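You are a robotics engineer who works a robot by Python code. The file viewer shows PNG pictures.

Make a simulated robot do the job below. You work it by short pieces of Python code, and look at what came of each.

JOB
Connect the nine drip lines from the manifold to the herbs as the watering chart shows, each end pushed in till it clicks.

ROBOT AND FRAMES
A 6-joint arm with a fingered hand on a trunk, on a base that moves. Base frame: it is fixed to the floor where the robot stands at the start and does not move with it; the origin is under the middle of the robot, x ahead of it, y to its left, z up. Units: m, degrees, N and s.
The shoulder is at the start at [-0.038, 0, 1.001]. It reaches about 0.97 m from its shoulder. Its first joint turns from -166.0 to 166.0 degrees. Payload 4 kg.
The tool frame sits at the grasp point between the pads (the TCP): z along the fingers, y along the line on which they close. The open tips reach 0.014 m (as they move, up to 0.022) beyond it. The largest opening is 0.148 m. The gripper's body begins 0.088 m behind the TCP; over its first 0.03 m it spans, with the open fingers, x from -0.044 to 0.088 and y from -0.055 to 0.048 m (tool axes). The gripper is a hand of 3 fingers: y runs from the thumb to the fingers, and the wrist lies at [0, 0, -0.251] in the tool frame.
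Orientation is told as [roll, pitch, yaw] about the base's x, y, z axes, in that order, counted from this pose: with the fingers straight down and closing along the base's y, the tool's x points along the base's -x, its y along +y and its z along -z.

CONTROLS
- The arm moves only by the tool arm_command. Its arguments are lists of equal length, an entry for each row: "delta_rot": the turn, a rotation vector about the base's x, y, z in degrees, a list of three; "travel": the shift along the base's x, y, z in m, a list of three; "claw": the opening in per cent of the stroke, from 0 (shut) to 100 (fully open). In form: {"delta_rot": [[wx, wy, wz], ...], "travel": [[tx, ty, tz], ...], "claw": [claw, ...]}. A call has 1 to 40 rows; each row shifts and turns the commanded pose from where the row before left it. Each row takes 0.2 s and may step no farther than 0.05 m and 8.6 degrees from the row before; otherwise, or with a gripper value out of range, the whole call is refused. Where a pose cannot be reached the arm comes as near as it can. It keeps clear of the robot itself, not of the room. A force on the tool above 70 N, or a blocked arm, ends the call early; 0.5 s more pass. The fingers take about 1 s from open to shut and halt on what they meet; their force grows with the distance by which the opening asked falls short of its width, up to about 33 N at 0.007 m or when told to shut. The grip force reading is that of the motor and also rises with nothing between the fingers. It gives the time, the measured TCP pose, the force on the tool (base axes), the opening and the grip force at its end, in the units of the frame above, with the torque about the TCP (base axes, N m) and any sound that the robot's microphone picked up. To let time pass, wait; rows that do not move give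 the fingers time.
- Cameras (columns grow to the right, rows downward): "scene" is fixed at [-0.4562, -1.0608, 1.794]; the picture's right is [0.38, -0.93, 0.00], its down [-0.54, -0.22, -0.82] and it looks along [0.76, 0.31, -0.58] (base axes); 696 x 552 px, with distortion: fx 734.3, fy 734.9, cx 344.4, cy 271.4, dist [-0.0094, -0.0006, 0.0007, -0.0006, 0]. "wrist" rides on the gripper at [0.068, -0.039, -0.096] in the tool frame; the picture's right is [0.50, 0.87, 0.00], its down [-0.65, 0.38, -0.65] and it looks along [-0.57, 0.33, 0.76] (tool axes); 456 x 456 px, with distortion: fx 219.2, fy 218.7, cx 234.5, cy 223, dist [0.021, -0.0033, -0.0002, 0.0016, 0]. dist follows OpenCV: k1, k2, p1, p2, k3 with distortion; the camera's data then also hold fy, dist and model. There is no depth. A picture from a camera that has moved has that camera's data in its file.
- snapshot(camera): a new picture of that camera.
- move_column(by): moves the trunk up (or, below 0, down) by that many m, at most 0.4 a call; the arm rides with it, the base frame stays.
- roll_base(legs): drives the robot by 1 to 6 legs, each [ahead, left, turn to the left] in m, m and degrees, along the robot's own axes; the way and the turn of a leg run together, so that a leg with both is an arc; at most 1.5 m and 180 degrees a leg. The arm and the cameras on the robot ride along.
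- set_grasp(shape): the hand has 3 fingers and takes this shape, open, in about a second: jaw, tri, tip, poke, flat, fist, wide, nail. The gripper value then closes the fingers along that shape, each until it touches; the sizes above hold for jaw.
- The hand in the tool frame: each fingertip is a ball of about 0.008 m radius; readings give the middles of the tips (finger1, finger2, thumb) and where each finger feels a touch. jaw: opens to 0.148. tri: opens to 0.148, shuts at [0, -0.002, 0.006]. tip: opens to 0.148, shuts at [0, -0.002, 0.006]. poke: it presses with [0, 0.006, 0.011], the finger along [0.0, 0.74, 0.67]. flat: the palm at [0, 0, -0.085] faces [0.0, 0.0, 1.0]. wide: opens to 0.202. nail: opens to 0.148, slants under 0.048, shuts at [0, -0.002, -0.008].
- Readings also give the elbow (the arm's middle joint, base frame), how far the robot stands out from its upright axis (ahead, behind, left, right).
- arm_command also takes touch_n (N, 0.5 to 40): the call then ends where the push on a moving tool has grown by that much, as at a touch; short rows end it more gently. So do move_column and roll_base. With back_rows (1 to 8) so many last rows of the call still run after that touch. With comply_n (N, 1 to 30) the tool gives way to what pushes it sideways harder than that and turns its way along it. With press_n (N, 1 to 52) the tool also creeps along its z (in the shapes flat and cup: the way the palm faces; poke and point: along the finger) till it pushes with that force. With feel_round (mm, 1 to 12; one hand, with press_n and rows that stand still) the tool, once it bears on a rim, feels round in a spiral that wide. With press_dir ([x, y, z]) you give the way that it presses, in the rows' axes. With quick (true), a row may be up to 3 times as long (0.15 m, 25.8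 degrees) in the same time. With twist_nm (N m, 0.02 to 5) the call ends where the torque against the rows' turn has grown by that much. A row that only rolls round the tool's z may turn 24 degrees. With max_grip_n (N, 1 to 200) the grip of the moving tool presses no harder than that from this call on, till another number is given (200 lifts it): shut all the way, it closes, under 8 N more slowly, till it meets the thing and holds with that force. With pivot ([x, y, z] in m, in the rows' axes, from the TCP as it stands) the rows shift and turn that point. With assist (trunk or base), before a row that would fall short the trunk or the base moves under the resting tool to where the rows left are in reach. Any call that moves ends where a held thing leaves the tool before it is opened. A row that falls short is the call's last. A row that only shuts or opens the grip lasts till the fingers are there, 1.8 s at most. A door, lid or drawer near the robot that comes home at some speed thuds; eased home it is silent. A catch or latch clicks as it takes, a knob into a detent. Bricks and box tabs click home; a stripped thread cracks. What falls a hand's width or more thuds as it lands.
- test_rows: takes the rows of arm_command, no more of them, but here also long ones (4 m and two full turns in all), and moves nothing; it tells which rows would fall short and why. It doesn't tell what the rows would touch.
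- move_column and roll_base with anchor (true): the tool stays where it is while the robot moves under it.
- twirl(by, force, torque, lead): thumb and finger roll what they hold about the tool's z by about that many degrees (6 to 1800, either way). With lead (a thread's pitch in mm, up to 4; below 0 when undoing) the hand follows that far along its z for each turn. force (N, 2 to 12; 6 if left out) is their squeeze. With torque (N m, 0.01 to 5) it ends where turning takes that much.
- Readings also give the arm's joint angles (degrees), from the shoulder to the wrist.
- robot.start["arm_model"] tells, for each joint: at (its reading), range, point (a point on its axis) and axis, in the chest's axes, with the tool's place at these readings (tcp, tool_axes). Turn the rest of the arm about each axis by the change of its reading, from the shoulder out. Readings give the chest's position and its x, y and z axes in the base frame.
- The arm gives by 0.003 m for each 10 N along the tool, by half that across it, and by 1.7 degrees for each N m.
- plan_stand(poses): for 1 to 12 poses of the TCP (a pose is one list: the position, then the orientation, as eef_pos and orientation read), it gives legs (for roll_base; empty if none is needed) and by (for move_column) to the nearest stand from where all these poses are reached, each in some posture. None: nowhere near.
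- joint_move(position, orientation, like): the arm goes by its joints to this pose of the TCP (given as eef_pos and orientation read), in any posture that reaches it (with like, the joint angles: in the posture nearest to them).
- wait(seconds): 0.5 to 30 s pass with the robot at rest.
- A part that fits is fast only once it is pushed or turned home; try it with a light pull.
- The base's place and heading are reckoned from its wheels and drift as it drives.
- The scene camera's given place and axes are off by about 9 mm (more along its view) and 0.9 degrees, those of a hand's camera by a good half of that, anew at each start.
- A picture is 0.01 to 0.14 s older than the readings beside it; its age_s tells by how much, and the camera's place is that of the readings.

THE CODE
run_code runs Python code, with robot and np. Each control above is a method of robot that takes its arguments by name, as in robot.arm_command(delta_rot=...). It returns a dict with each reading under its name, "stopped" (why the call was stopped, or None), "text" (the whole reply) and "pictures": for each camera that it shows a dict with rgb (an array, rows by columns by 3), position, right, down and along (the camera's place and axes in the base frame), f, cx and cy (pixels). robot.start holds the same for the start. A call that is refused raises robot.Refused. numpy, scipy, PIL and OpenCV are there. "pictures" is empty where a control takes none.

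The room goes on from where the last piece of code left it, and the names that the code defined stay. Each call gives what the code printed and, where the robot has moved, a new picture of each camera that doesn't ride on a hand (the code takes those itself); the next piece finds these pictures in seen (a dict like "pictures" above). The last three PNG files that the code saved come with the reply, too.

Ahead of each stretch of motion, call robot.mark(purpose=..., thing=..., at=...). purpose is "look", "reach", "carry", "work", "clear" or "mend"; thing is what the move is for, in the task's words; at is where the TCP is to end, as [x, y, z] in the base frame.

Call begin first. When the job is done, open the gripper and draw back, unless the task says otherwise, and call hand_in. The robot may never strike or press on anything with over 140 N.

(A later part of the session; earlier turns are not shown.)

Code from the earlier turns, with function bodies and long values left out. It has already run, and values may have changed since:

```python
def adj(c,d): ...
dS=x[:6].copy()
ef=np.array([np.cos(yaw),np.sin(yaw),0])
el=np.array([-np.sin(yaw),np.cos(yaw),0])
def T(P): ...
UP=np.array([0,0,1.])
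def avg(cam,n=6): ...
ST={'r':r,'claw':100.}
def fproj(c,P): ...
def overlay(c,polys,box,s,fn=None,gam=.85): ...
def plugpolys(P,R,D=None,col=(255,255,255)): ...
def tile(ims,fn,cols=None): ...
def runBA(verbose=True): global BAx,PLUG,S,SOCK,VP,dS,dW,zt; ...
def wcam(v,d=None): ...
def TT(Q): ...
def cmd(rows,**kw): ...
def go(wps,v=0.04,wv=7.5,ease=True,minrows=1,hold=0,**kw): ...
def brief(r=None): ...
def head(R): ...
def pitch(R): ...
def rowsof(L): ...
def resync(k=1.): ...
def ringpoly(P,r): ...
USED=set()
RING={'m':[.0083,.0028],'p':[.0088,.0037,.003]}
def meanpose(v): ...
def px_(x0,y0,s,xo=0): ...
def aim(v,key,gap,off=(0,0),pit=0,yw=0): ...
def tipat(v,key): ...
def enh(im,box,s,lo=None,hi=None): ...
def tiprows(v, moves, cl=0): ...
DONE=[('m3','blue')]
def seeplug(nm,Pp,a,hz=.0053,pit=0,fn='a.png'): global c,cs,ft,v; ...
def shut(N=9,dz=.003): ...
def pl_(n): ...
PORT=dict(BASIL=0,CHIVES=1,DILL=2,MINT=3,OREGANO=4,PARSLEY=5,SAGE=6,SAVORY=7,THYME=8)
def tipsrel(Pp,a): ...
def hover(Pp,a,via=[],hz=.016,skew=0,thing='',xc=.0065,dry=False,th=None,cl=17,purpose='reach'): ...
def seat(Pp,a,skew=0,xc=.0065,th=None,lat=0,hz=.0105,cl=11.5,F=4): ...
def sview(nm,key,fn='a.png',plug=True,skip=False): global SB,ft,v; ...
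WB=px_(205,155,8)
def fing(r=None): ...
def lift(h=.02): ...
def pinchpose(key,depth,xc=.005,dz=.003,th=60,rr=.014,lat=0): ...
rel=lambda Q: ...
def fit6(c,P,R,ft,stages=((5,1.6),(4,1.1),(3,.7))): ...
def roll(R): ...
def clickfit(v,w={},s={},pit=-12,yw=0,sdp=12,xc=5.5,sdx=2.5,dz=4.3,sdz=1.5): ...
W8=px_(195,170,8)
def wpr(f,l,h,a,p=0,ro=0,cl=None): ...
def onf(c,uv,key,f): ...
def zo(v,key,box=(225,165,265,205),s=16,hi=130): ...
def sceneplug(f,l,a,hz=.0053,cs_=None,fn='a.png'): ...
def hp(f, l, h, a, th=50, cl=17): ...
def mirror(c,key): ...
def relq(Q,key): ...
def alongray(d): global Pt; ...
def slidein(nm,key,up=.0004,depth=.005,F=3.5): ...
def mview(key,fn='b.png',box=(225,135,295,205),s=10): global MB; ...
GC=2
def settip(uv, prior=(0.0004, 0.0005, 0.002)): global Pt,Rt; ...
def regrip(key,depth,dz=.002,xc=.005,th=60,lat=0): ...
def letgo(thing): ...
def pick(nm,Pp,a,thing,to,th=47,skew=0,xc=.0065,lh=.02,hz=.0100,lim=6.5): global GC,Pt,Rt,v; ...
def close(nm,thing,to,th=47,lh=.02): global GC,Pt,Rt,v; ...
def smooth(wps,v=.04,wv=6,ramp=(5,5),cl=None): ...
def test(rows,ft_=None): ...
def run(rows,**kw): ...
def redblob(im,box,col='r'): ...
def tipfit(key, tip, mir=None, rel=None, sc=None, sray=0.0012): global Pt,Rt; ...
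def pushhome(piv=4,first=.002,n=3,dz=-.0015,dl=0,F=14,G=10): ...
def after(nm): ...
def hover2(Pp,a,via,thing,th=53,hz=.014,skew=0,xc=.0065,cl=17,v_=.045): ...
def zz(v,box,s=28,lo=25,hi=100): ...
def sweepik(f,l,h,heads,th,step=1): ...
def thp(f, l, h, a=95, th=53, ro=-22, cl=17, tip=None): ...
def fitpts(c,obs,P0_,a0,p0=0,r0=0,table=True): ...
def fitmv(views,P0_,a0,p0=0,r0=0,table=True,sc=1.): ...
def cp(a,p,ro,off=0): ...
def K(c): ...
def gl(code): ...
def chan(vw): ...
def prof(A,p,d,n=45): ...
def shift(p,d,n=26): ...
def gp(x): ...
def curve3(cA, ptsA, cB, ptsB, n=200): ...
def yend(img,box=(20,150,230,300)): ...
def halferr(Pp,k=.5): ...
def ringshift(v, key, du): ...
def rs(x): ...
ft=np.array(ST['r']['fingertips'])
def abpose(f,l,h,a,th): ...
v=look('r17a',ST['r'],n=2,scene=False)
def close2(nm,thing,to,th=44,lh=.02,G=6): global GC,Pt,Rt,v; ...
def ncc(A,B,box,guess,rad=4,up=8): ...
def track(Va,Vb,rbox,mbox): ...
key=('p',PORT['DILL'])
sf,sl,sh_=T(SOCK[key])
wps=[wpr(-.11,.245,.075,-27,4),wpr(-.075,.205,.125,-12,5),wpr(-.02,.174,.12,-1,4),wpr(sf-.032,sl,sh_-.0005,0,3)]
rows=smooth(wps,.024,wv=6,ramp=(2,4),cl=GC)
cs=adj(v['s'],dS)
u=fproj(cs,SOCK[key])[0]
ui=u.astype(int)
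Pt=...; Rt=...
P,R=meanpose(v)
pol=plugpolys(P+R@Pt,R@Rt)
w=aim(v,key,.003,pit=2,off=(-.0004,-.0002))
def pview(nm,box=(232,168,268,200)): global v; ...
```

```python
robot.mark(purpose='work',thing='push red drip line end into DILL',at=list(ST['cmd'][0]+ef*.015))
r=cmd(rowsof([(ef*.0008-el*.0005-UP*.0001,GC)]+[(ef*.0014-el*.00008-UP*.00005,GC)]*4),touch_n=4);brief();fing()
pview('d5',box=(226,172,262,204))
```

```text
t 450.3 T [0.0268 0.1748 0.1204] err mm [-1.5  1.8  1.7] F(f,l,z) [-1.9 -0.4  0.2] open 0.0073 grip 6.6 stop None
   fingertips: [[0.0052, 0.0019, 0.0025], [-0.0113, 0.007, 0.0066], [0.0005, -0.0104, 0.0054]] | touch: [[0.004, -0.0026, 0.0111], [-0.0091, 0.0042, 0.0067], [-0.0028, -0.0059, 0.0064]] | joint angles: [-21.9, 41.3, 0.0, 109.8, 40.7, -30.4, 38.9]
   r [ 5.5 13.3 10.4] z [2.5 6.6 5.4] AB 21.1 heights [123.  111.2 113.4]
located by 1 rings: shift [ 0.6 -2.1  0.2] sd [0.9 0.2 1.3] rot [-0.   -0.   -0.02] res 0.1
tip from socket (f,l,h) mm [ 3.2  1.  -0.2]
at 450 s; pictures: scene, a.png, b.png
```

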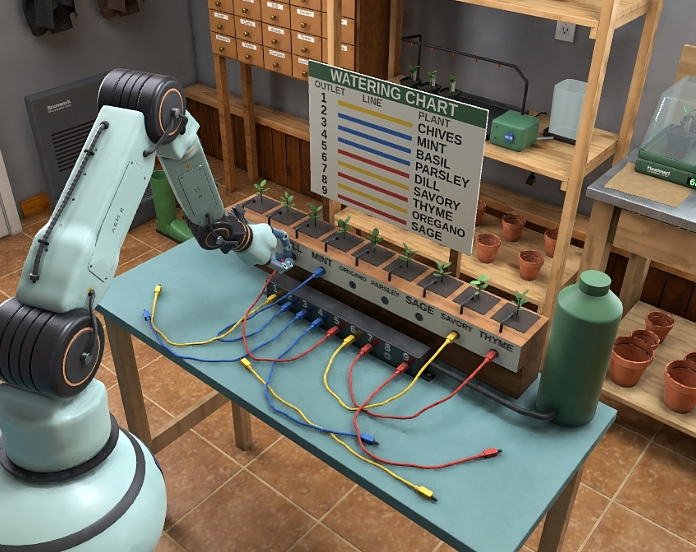

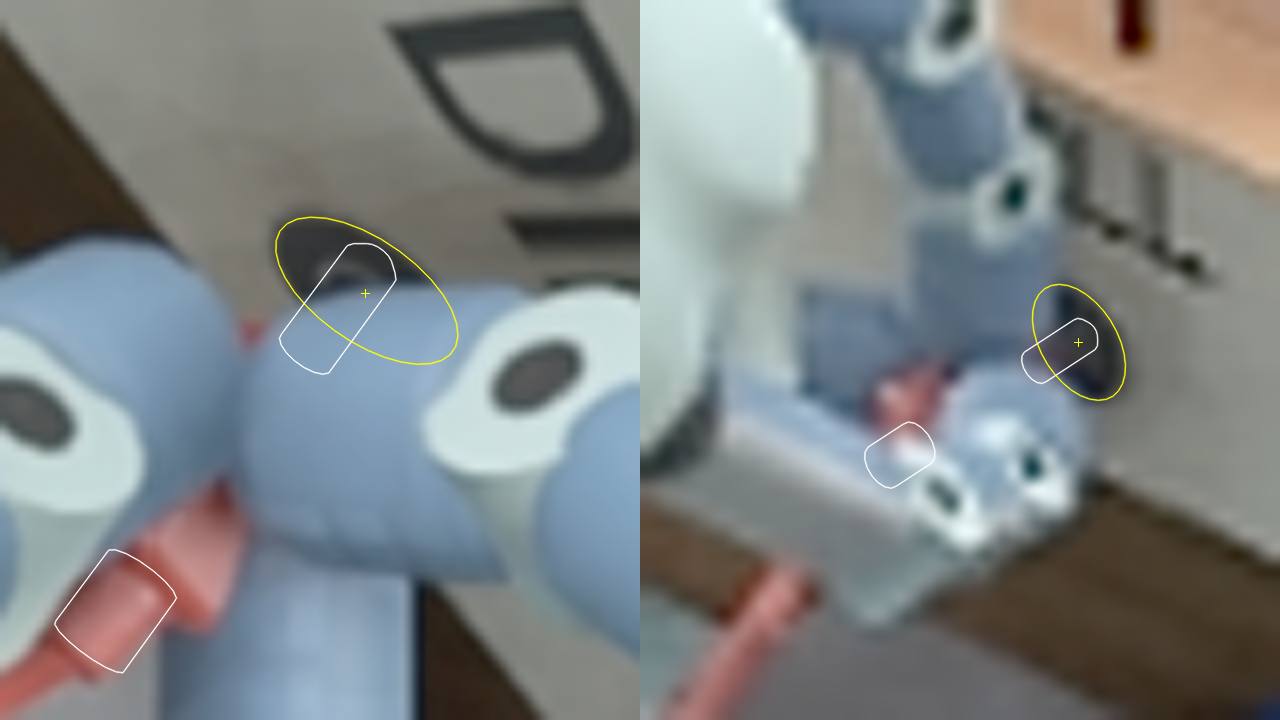

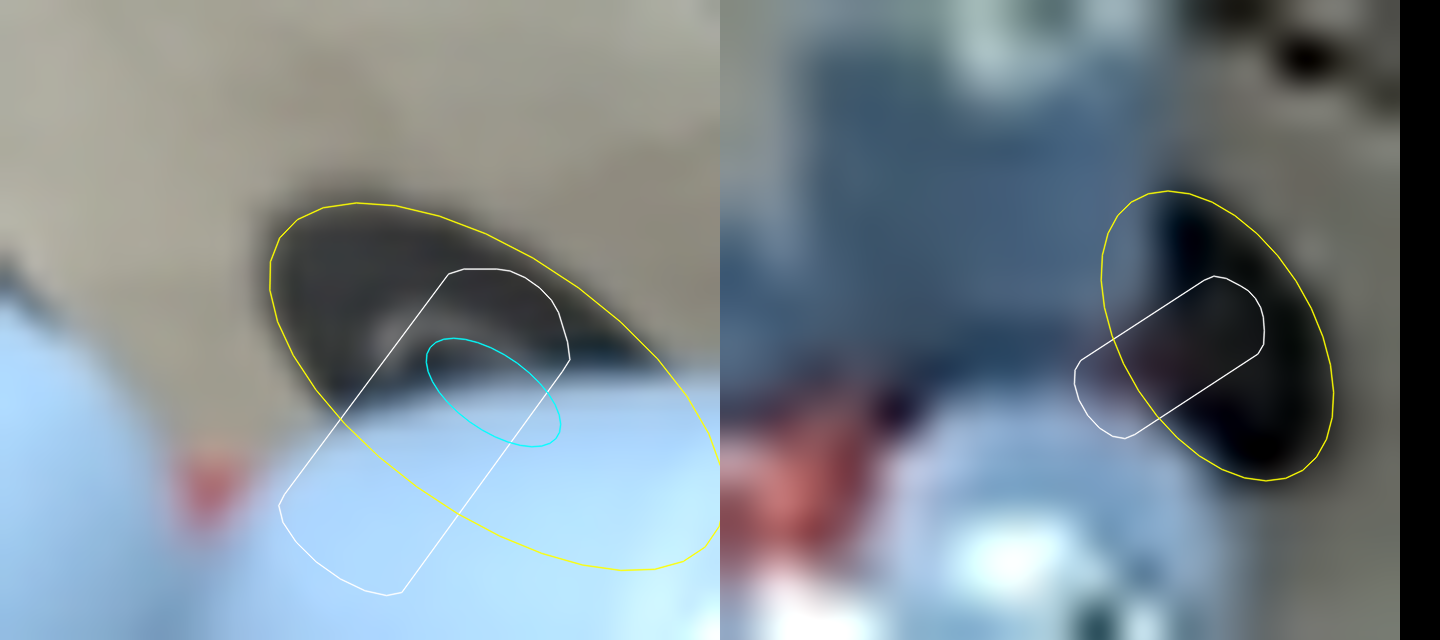

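```python
r=pushhome(piv=6,first=.004,dz=-.002,dl=-.001,n=1,F=10,G=10)
sview('d6',key,skip=True,plug=False);P,R=meanpose(v);print(((TT(P+ft@R.T)-T(SOCK[key]))*1e3).round(1).tolist())
```

```text
t 451.3 T [0.0294 0.1747 0.1199] err mm [-4.6  3.7  3.4] F(f,l,z) [-8.2  1.2  2.2] open 0.008 grip 9.6 stop None
   fingertips: [[0.004, 0.0026, 0.0006], [-0.0113, 0.007, 0.0066], [0.0005, -0.0104, 0.0054]] | touch: [[0.0022, -0.0017, 0.0105], [-0.0087, 0.0038, 0.0068], [-0.0018, -0.0062, 0.006]] | joint angles: [-22.1, 43.4, 0.0, 111.3, 34.2, -38.5, 45.8]
   r [ 4.8 13.3 10.4] z [0.6 6.6 5.4] AB 21.1 heights [123.5 110.7 113.1]
located by 1 rings: shift [ 0.2 -1.9 -0.1] sd [0.9 0.2 1.2] rot [-0.01  0.   -0.01] res 0.0
tip from socket (f,l,h) mm [ 6.7 -0.1  1.9]
[[-19.6, 2.1, 14.9], [-21.5, -9.0, 2.1], [-20.6, 11.9, 4.5]]
at 451 s; pictures: scene, a.png
```

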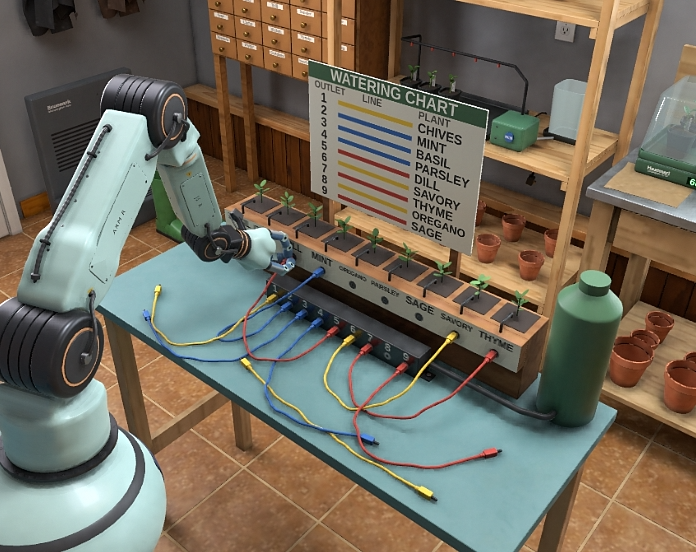

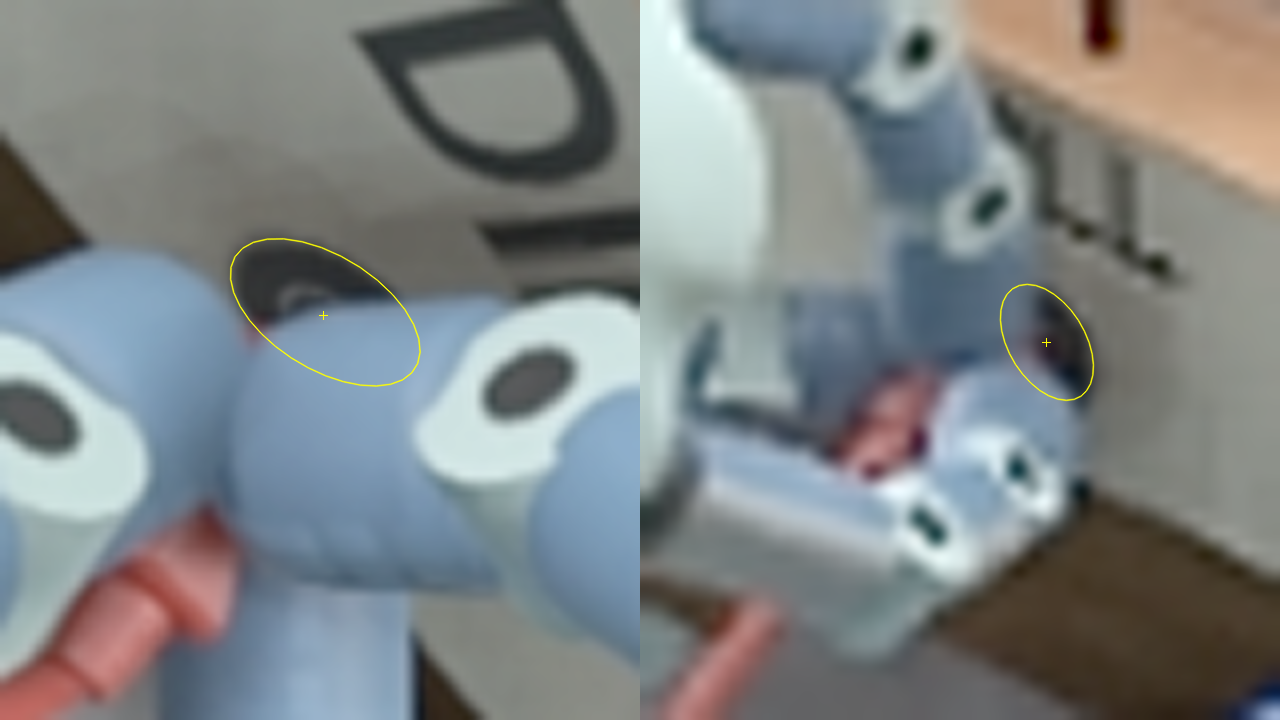

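```python
r=pushhome(piv=2,first=.003,dz=-.0004,dl=-.0006,n=2,F=11,G=11.5);after('d7')
```

```text
t 452.3 T [0.0343 0.1734 0.1201] err mm [-8.5  4.2  4. ] F(f,l,z) [-12.8   2.    5.5] open 0.0086 grip 11.3 stop None
   fingertips: [[0.003, 0.0016, 0.0013], [-0.0089, 0.0073, 0.0058], [0.0005, -0.0092, 0.0053]] | touch: [[0.0004, -0.0024, 0.0093], [-0.0087, 0.0043, 0.0081], [-0.0023, -0.0062, 0.0063]] | joint angles: [-21.9, 44.5, 0.0, 110.7, 32.4, -40.7, 47.4] | heard: snap
   r [ 3.4 11.5  9.2] z [1.3 5.8 5.3] AB 19.0 heights [122.3 113.3 114. ]
located by 1 rings: shift [ 0.4 -1.4  0.2] sd [0.9 0.2 1.2] rot [-0.   -0.   -0.01] res 0.0
tip from socket (f,l,h) mm [13.8 -0.2  3.7]
tips rel socket [[-13.2, 2.4, 14.2], [-13.9, -8.2, 5.2], [-13.5, 10.7, 5.9]]
at 452 s; pictures: scene, a.png, top.png
```

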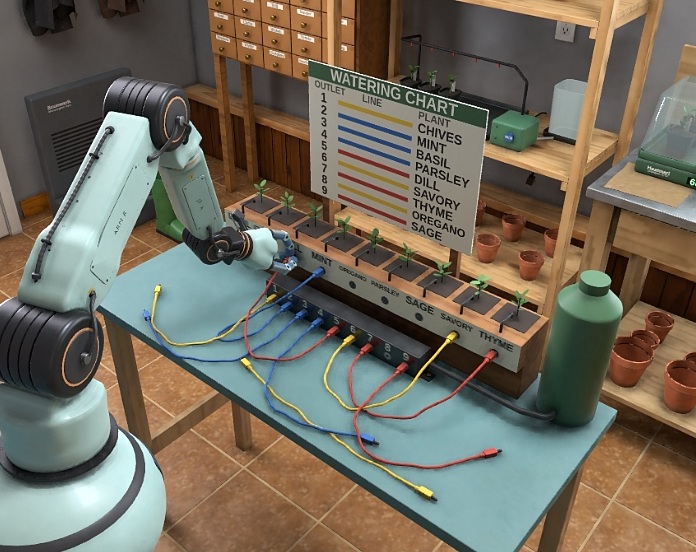

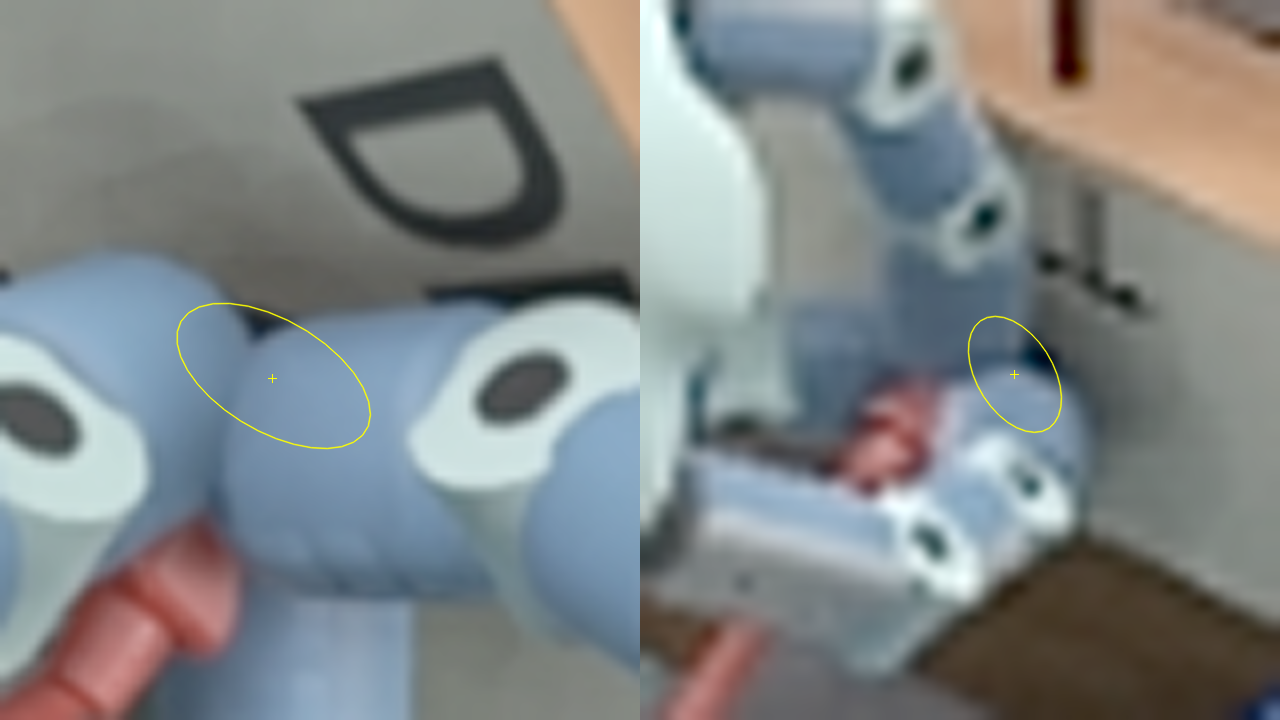

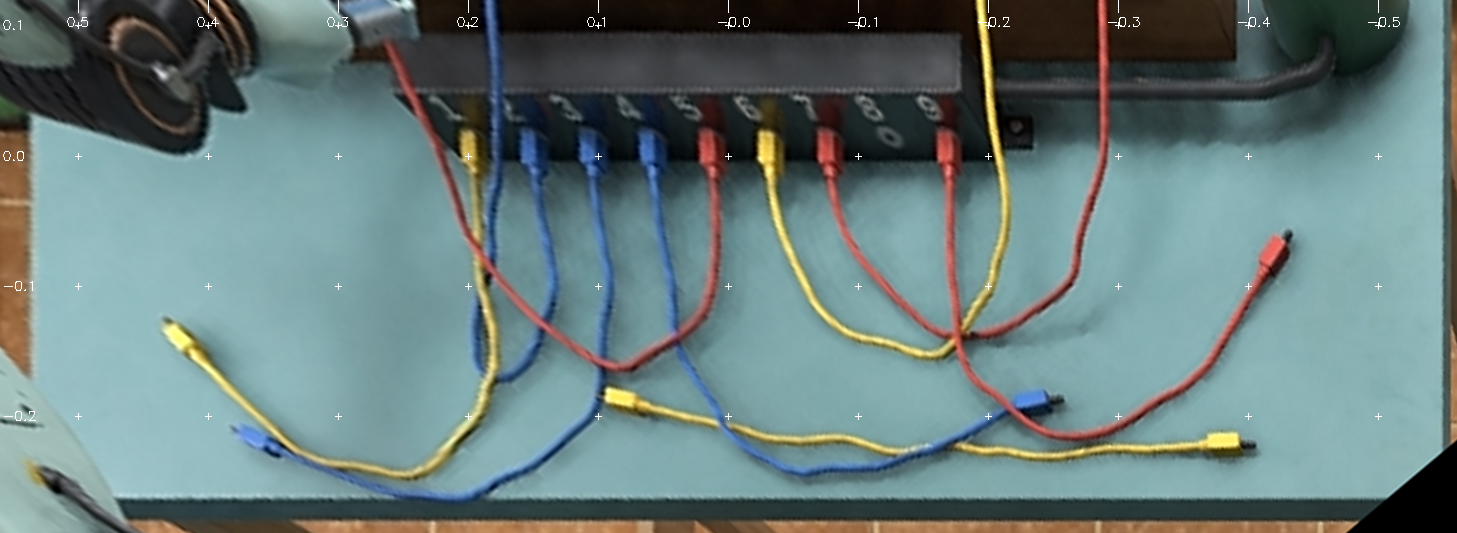

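```python
USED.add(key);DONE.append('DILL red (line 5 complete)')
Pp,a=sceneplug(-.139,.42,42,cs_=adj(v['s'],dS),fn='b.png');Pp=Pp+el*.004-ef*.001
letgo('red drip line end in DILL')
if hover2(Pp,a,[hp(-.01,.19,.155,3,52),hp(-.08,.31,.13,22,48),hp(-.135,.395,.08,38,45)],'free end of yellow drip line 1',th=44):
    Pp,a=seeplug('c1',Pp,a);tipsrel(Pp,a)
```

```text
plug [-0.143   0.4174  0.0053] head 40.7 e 11.9
t 453.8 T [0.0202 0.1712 0.118 ] err mm [-1.  -0.5  1.9] F(f,l,z) [-0.5 -0.4 -0.2] open 0.0228 grip 0.0 stop None
   fingertips: [[0.0158, 0.009, 0.0053], [-0.016, 0.0103, 0.0067], [-0.0006, -0.0185, 0.0062]] | joint angles: [-22.5, 43.6, 0.0, 114.0, 31.8, -43.2, 49.1]
   r [18.2 19.  18.5] z [5.3 6.7 6.2] AB 32.7 heights [130.5 106.6 106.9]
rows 11 min [-42.  32.   0. 112.   5. -40.  43.] max [-23.  50.   0. 121.  33. -28.  54.] step 7.3 {'planter': (14.0, 'f12', 1), 'plants': (22.1, 'f12', 1), 'table': (13.5, 'f22', 11)}
every row is in reach
t 456.4 T [-0.1476  0.4201  0.0329] err mm [-1.4  1.4 -0.8] F(f,l,z) [ 0.5 -0.5  0.4] open 0.0256 grip 0.0 stop None
   fingertips: [[0.0167, 0.0101, 0.0055], [-0.0166, 0.0098, 0.0068], [-0.0001, -0.0204, 0.0053]] | joint angles: [-41.9, 50.0, 0.0, 113.0, 5.1, -31.5, 54.4]
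   r [19.5 19.3 20.4] z [5.5 6.8 5.3] AB 34.4 heights [42.5 21.2 22.3]
plug [-0.144   0.4209  0.0053] head 43.1 e 11.2 shift [-0.  -0.5  0. ]
tips rel plug [[14.2, 0.8, 37.2], [-6.4, -14.4, 15.8], [-6.5, 20.1, 16.9]]
at 456 s; pictures: scene, b.png, a.png
```

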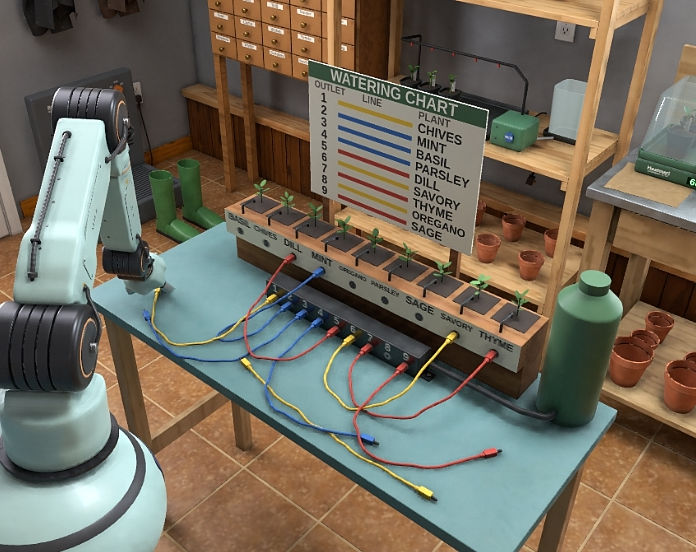

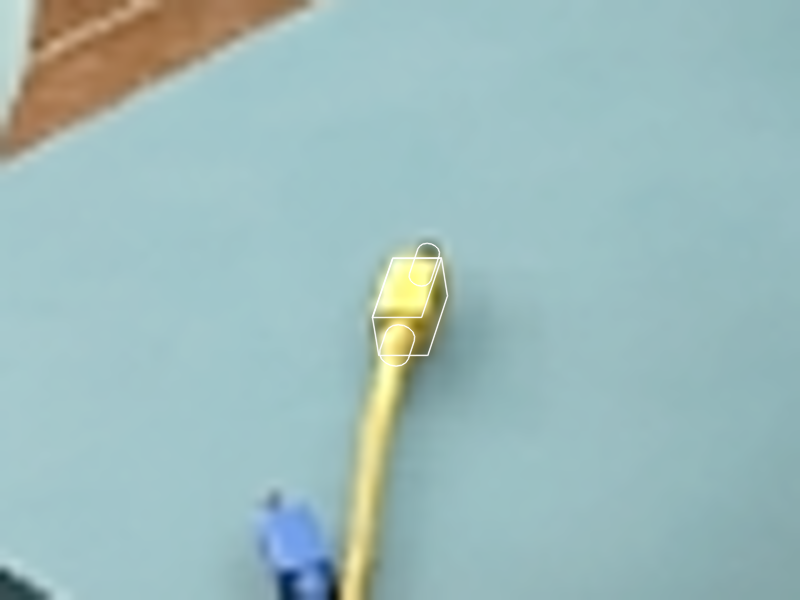

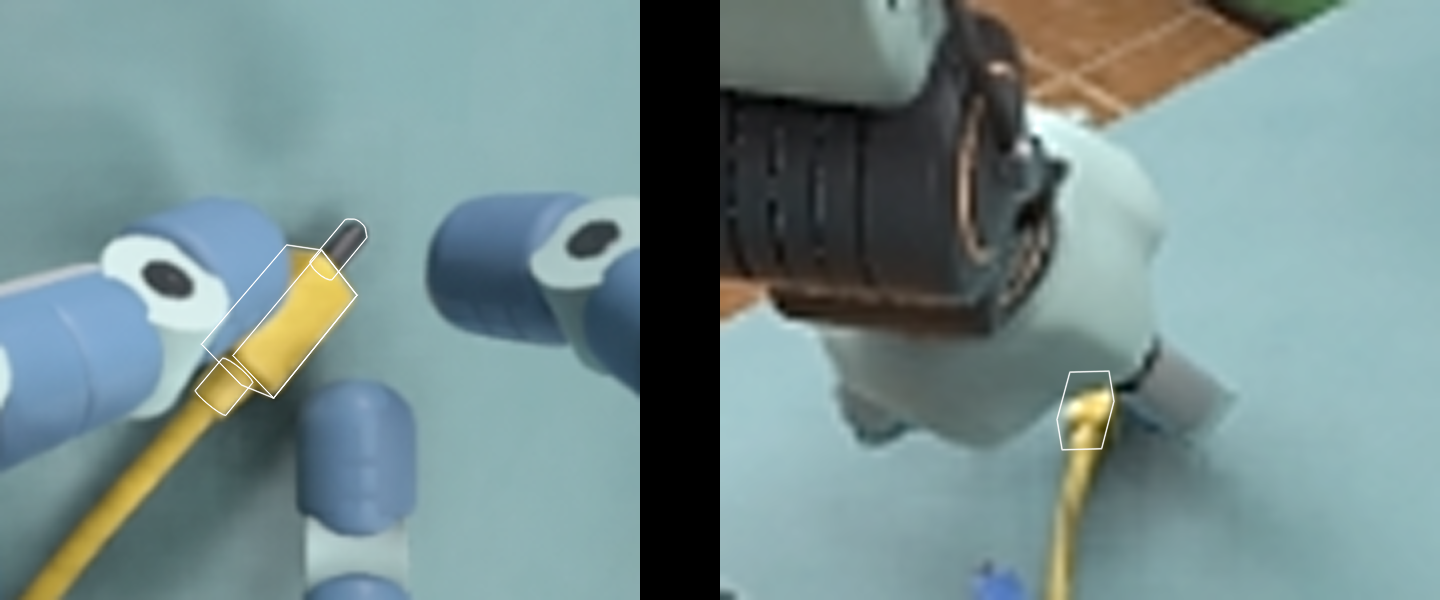

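```python
key=('p',PORT['CHIVES']);print(T(SOCK[key]))
pick('c2',halferr(Pp),a,'free end of yellow drip line 1 to CHIVES',key,th=44)
```

```text
[0.0517 0.2539 0.1075]
t 458.4 T [-0.1468  0.4185  0.0198] err mm [0. 0. 0.] F(f,l,z) [-0.8  0.7  2.1] open 0.0192 grip 0.0 stop None
   fingertips: [[0.0143, 0.0077, 0.0055], [-0.0151, 0.0089, 0.0063], [-0.0005, -0.017, 0.0045]] | touch: [-, [-0.0159, 0.0045, 0.0157], [-0.0053, -0.0178, 0.0149]] | joint angles: [-40.7, 52.0, 0.0, 111.7, 0.7, -32.1, 56.1]
   r [16.2 17.5 17. ] z [5.5 6.3 4.5] AB 29.8 heights [27.2  9.  10.6]
tips rel plug [[13.0, -0.8, 21.6], [-4.4, -16.1, 3.5], [-5.6, 13.7, 5.1]]
t 459.6 T [-0.1464  0.42    0.0183] err mm [0.8 1.3 0.7] F(f,l,z) [-1.7  1.3  4.8] open 0.0131 grip 5.2 stop None
   fingertips: [[0.0058, 0.0041, 0.0018], [-0.0108, 0.0088, 0.0058], [-0.0003, -0.0114, 0.0049]] | touch: [[0.0011, 0.0077, 0.0115], [-0.0087, 0.0032, 0.0064], [-0.0044, -0.0106, 0.0087]] | joint angles: [-40.7, 52.3, 0.0, 111.6, 0.5, -32.4, 56.2]
   r [ 7.1 13.9 11.4] z [1.8 5.8 4.9] AB 22.8 heights [21.9 10.5 10.8]
t 460.8 T [-0.1452  0.4193  0.0371] err mm [ 1.8  0.3 -0.5] F(f,l,z) [-0.3 -0.2 -0.1] open 0.0111 grip 2.8 stop None
   fingertips: [[0.0088, 0.0048, 0.0041], [-0.0123, 0.0066, 0.0062], [-0.0005, -0.0139, 0.0058]] | touch: [-, [-0.0087, 0.002, 0.0059], [-0.0028, -0.0091, 0.0055]] | joint angles: [-40.8, 49.5, 0.0, 112.9, 1.0, -30.7, 55.8]
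   r [10.  14.  13.9] z [4.1 6.2 5.8] AB 23.7 heights [41.1 27.4 28. ]
fit e 14.7 [ 0.0691 -0.1407] in hand [ 7.1 -2.5 -5.2] rpy [-4.8 -3.8  2. ] tips [  6.6   0.2  19.9  -5.1 -10.    5.4  -4.4  13.5   8. ]
held at [-0.1412  0.4198  0.0212] head 44.9 pitch 0.8 roll -4.8
at 461 s; pictures: scene, a.png
```

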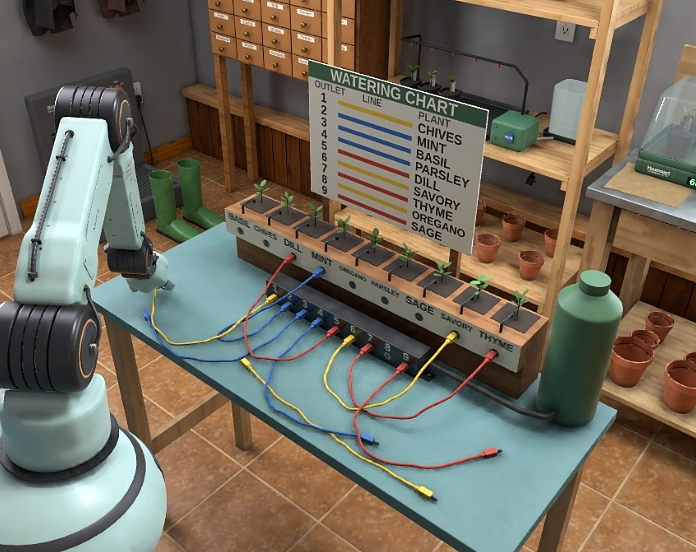

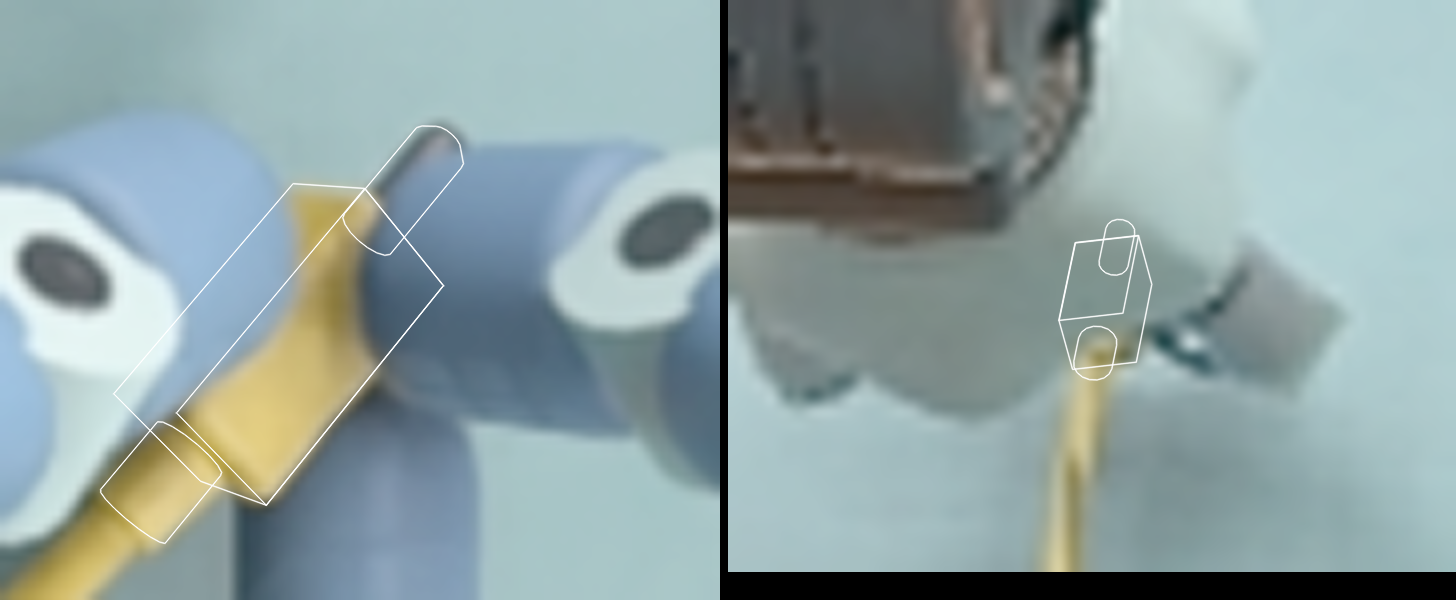

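```python
Pt,Rt=clickfit(v,w=dict(tip=W8(437,148),rel=W8(130,520),rrt=W8(272,497),rlt=W8(190,415),flt=W8(372,196)),pit=3,dz=4.8,sdz=.7)[:2]
resync();sf,sl,sh_=T(SOCK[key])
wps=[wpr(-.13,.405,.07,36,4),wpr(-.09,.33,.125,18,6),wpr(-.025,.265,.122,3,4),wpr(sf-.032,sl,sh_-.0005,0,2)]
rows=smooth(wps,.028,wv=6,ramp=(2,4),cl=GC)
if test(rows):
    robot.mark(purpose='carry',thing='free end of yellow drip line 1 to CHIVES',at=list(wps[-1][0]));run(rows,max_grip_n=6.5)
    pview('c3',box=(232,160,272,196))
```

```text
xc,lat,dz,yaw,pitch,roll [ 7.3 -1.2  4.6  2.5  3.8  0. ] res [ 0.7 -0.4 -0.3  0.4  0.1  0.  -0.1  0.2  0.7 -0.5 -0.6  0.2 -0.1 -0.  -0.  -0.4]
rows 13 min [-43.  36.   0. 102.   4. -34.  19.] max [-30.  48.   0. 120.  66. -26.  55.] step 8.3 {'planter': (17.1, 'f11', 13)}
every row is in reach
t 463.9 T [0.0151 0.2559 0.1191] err mm [-0.6  1.2 -1.8] F(f,l,z) [ 0.2 -0.3 -0.6] open 0.0111 grip 3.2 stop None
   fingertips: [[0.0088, 0.0048, 0.0041], [-0.0123, 0.0066, 0.0062], [-0.0005, -0.0139, 0.0058]] | touch: [-, [-0.0089, 0.0023, 0.006], [-0.0027, -0.0089, 0.0056]] | joint angles: [-30.3, 43.1, 0.0, 102.3, 66.0, -26.7, 19.3]
   r [10.  14.  13.9] z [4.1 6.2 5.8] AB 23.7 heights [123.3 109.4 110. ]
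located by 2 rings: shift [-0.1 -1.5  0.1] sd [0.2 0.2 0.3] rot [ 0.03 -0.01 -0.06] res 0.2
tip from socket (f,l,h) mm [-10.2  -0.5  -1.7]
at 469 s; pictures: scene, a.png, b.png
```

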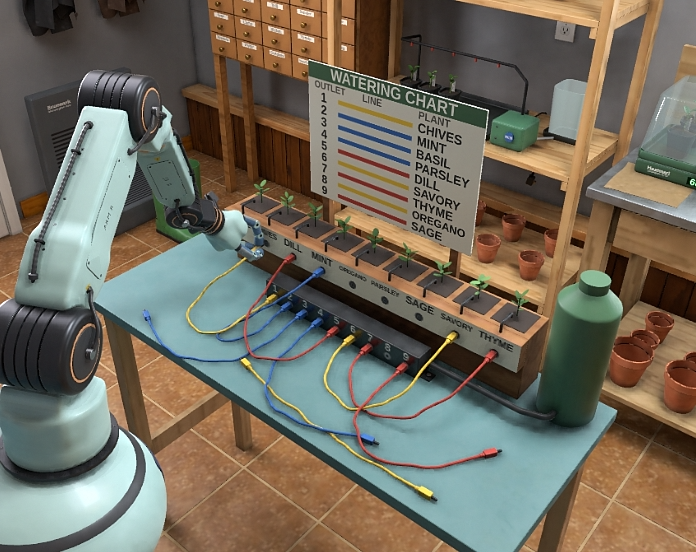

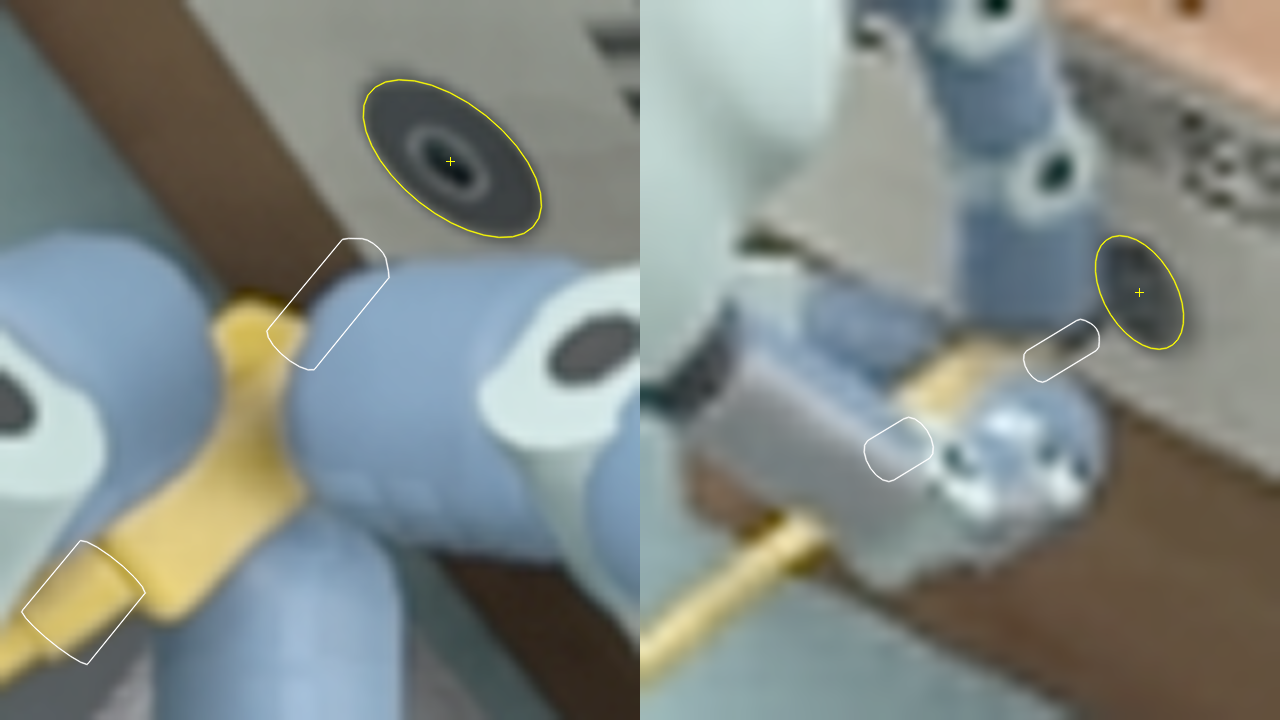

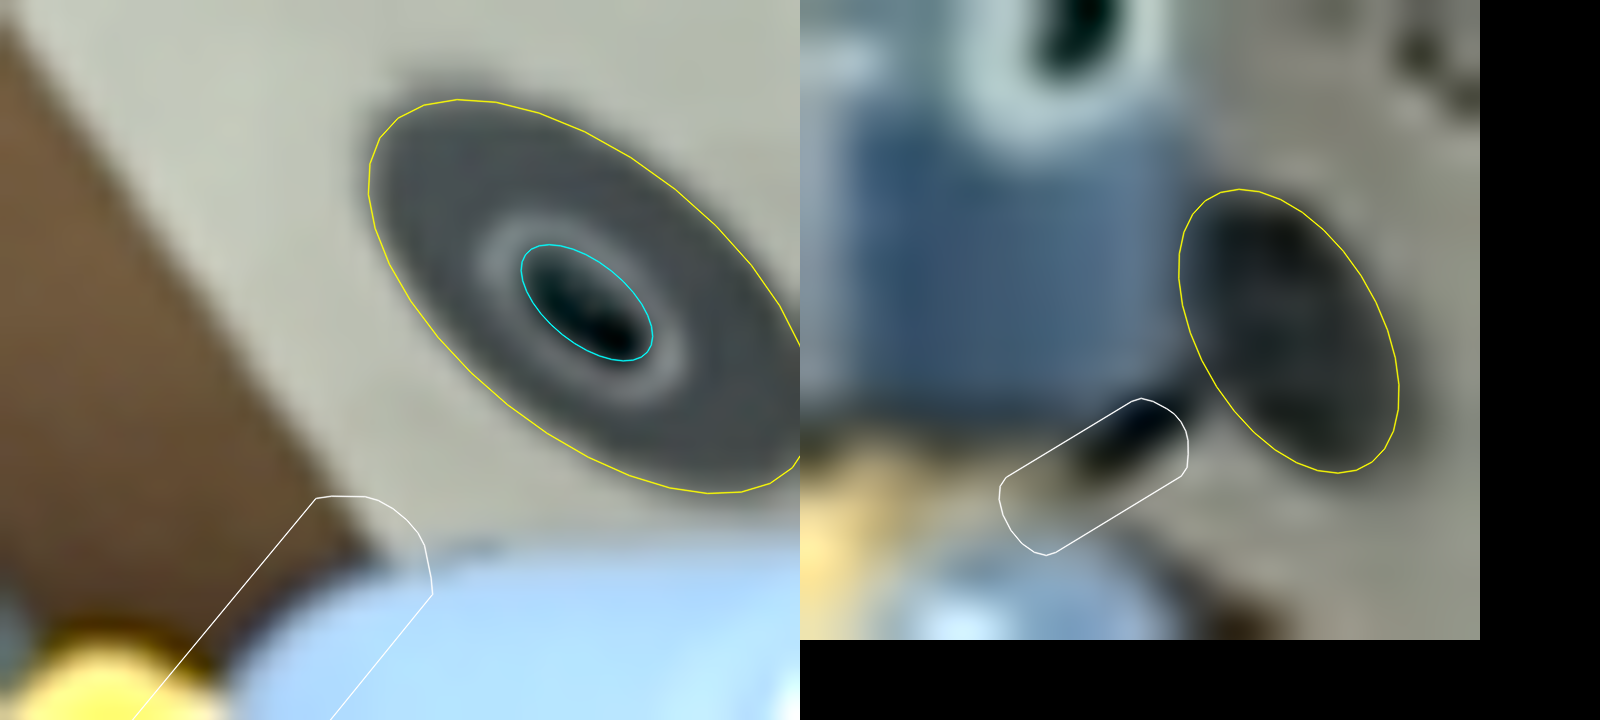

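```python
v['w']=avg('wrist',12);cs=adj(v['s'],dS);ui=fproj(cs,SOCK[key])[0].astype(int);KS=px_(ui[0]-11,ui[1]-7,40)
Pt,Rt=clickfit(v,w=dict(tip=(256.2,189.9),rel=WB(35,630),rrt=WB(178,618),rlt=WB(108,535),flb=WB(240,298)),s=dict(tip=KS(1180-800,400)),pit=10,dz=4.8,sdz=.7)[:2];alongray(.0003);tipat(v,key)
P,R=meanpose(v);pol=plugpolys(P+R@Pt,R@Rt);print(head(R@Rt),pitch(R@Rt))
tile([overlay(wcam(v),pol,(200,180,265,245),11,gam=.6),overlay(dict(cs,rgb=enh(cs['rgb'],(0,0,696,552),1,lo=10,hi=200)),pol[2:3]+[(ringpoly(SOCK[key],RING['p'][0]),(255,255,0),'line')],(ui[0]-12,ui[1]-7,ui[0]+6,ui[1]+11),40,gam=1)],'a.png')
```

```text
xc,lat,dz,yaw,pitch,roll [ 7.4 -1.6  4.4 -0.2 13.4  1.4] res [ 0.7 -1.  -0.6 -0.   0.3  0.2 -2.2  0.4  1.3 -1.5 -0.1  0.2 -0.6 -0.4  2.4  0.4 -1.1 -0.6]
tip from socket (f,l,h) mm [-10.1  -2.2   2.9]
-2.740366157824411 11.474552815439
at 469 s; pictures: a.png
```

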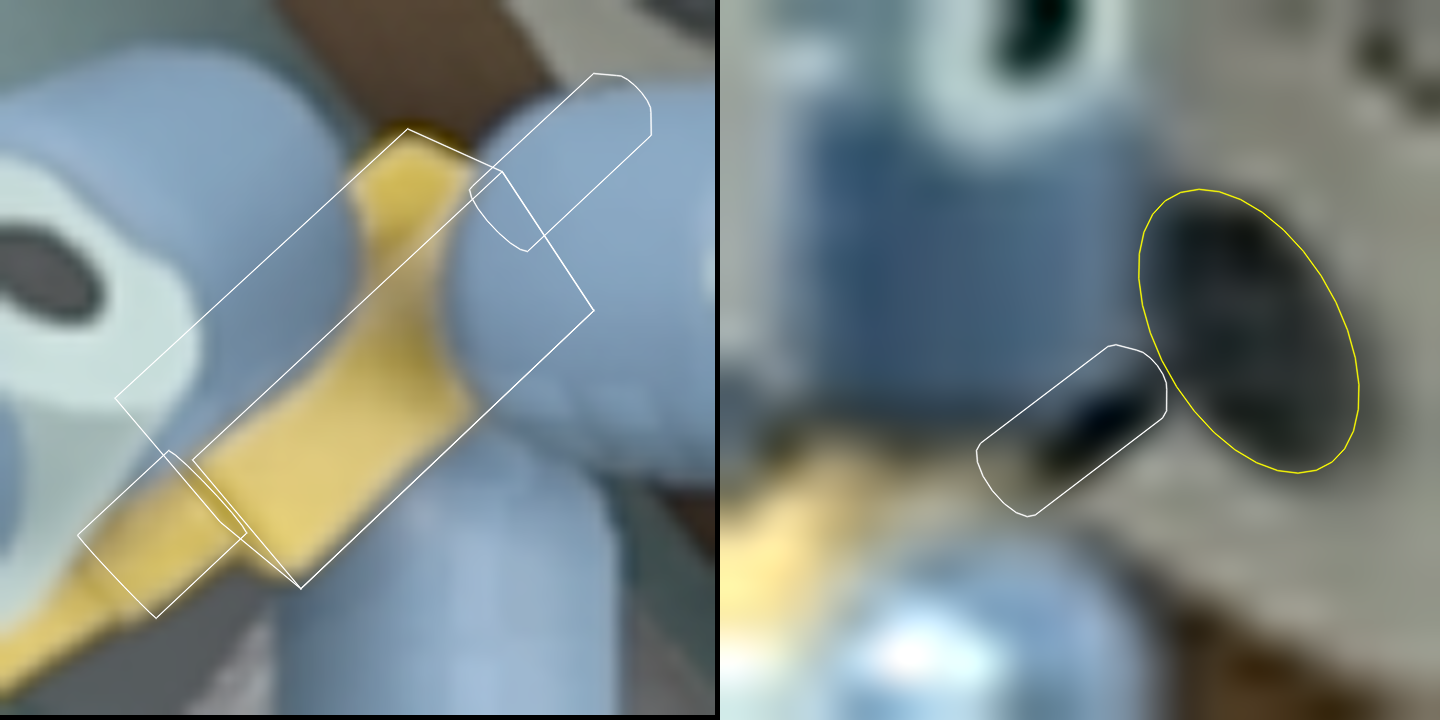

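```python
V0=v
w=aim(v,key,.003,pit=8,off=(-.0004,.0003),yw=-1)
r=go([(w[0],w[1],GC)],v=.004,wv=3);brief();fing()
sview('c4',key);cs=adj(v['s'],dS);ui=fproj(cs,SOCK[key])[0].astype(int);P,R=meanpose(v);pol=plugpolys(P+R@Pt,R@Rt)
tile([overlay(wcam(v),pol+[(ringpoly(SOCK[key],.0026),(0,255,255),'line')],(200,175,270,245),10,gam=.6),overlay(dict(cs,rgb=enh(cs['rgb'],(0,0,696,552),1,lo=10,hi=200)),pol[2:3]+[(ringpoly(SOCK[key],RING['p'][0]),(255,255,0),'line')],(ui[0]-12,ui[1]-7,ui[0]+6,ui[1]+11),40,gam=1)],'b.png')
print('nose',ncc(V0['w']['rgb'],v['w']['rgb'],(230,189,243,200),(0,0),3),'rear',ncc(V0['w']['rgb'],v['w']['rgb'],(207,222,232,238),(0,0),3))
```

```text
t 470.1 T [0.023  0.2573 0.118 ] err mm [-0.1  1.5 -1.8] F(f,l,z) [0.1 0.  0.4] open 0.0115 grip 4.7 stop None
   fingertips: [[0.0088, 0.0048, 0.0041], [-0.0126, 0.0087, 0.0062], [0.0005, -0.013, 0.0056]] | touch: [[0.0072, 0.002, 0.0116], [-0.0083, 0.0029, 0.006], [-0.0031, -0.0072, 0.0045]] | joint angles: [-28.7, 43.1, 0.0, 99.4, 73.3, -21.3, 9.6]
   r [10.  15.3 13. ] z [4.1 6.2 5.6] AB 25.4 heights [121.6 108.7 110.1]
located by 1 rings: shift [ 1.2 -1.8  0.5] sd [0.8 0.2 1.3] rot [ 0.   -0.01 -0.03] res 0.1
tip from socket (f,l,h) mm [-1.3 -0.6  0.6]
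nose (array([0.25, 0.  ]), 0.99) rear (array([0.75, 0.25]), 0.99)
at 470 s; pictures: scene, a.png, b.png
```

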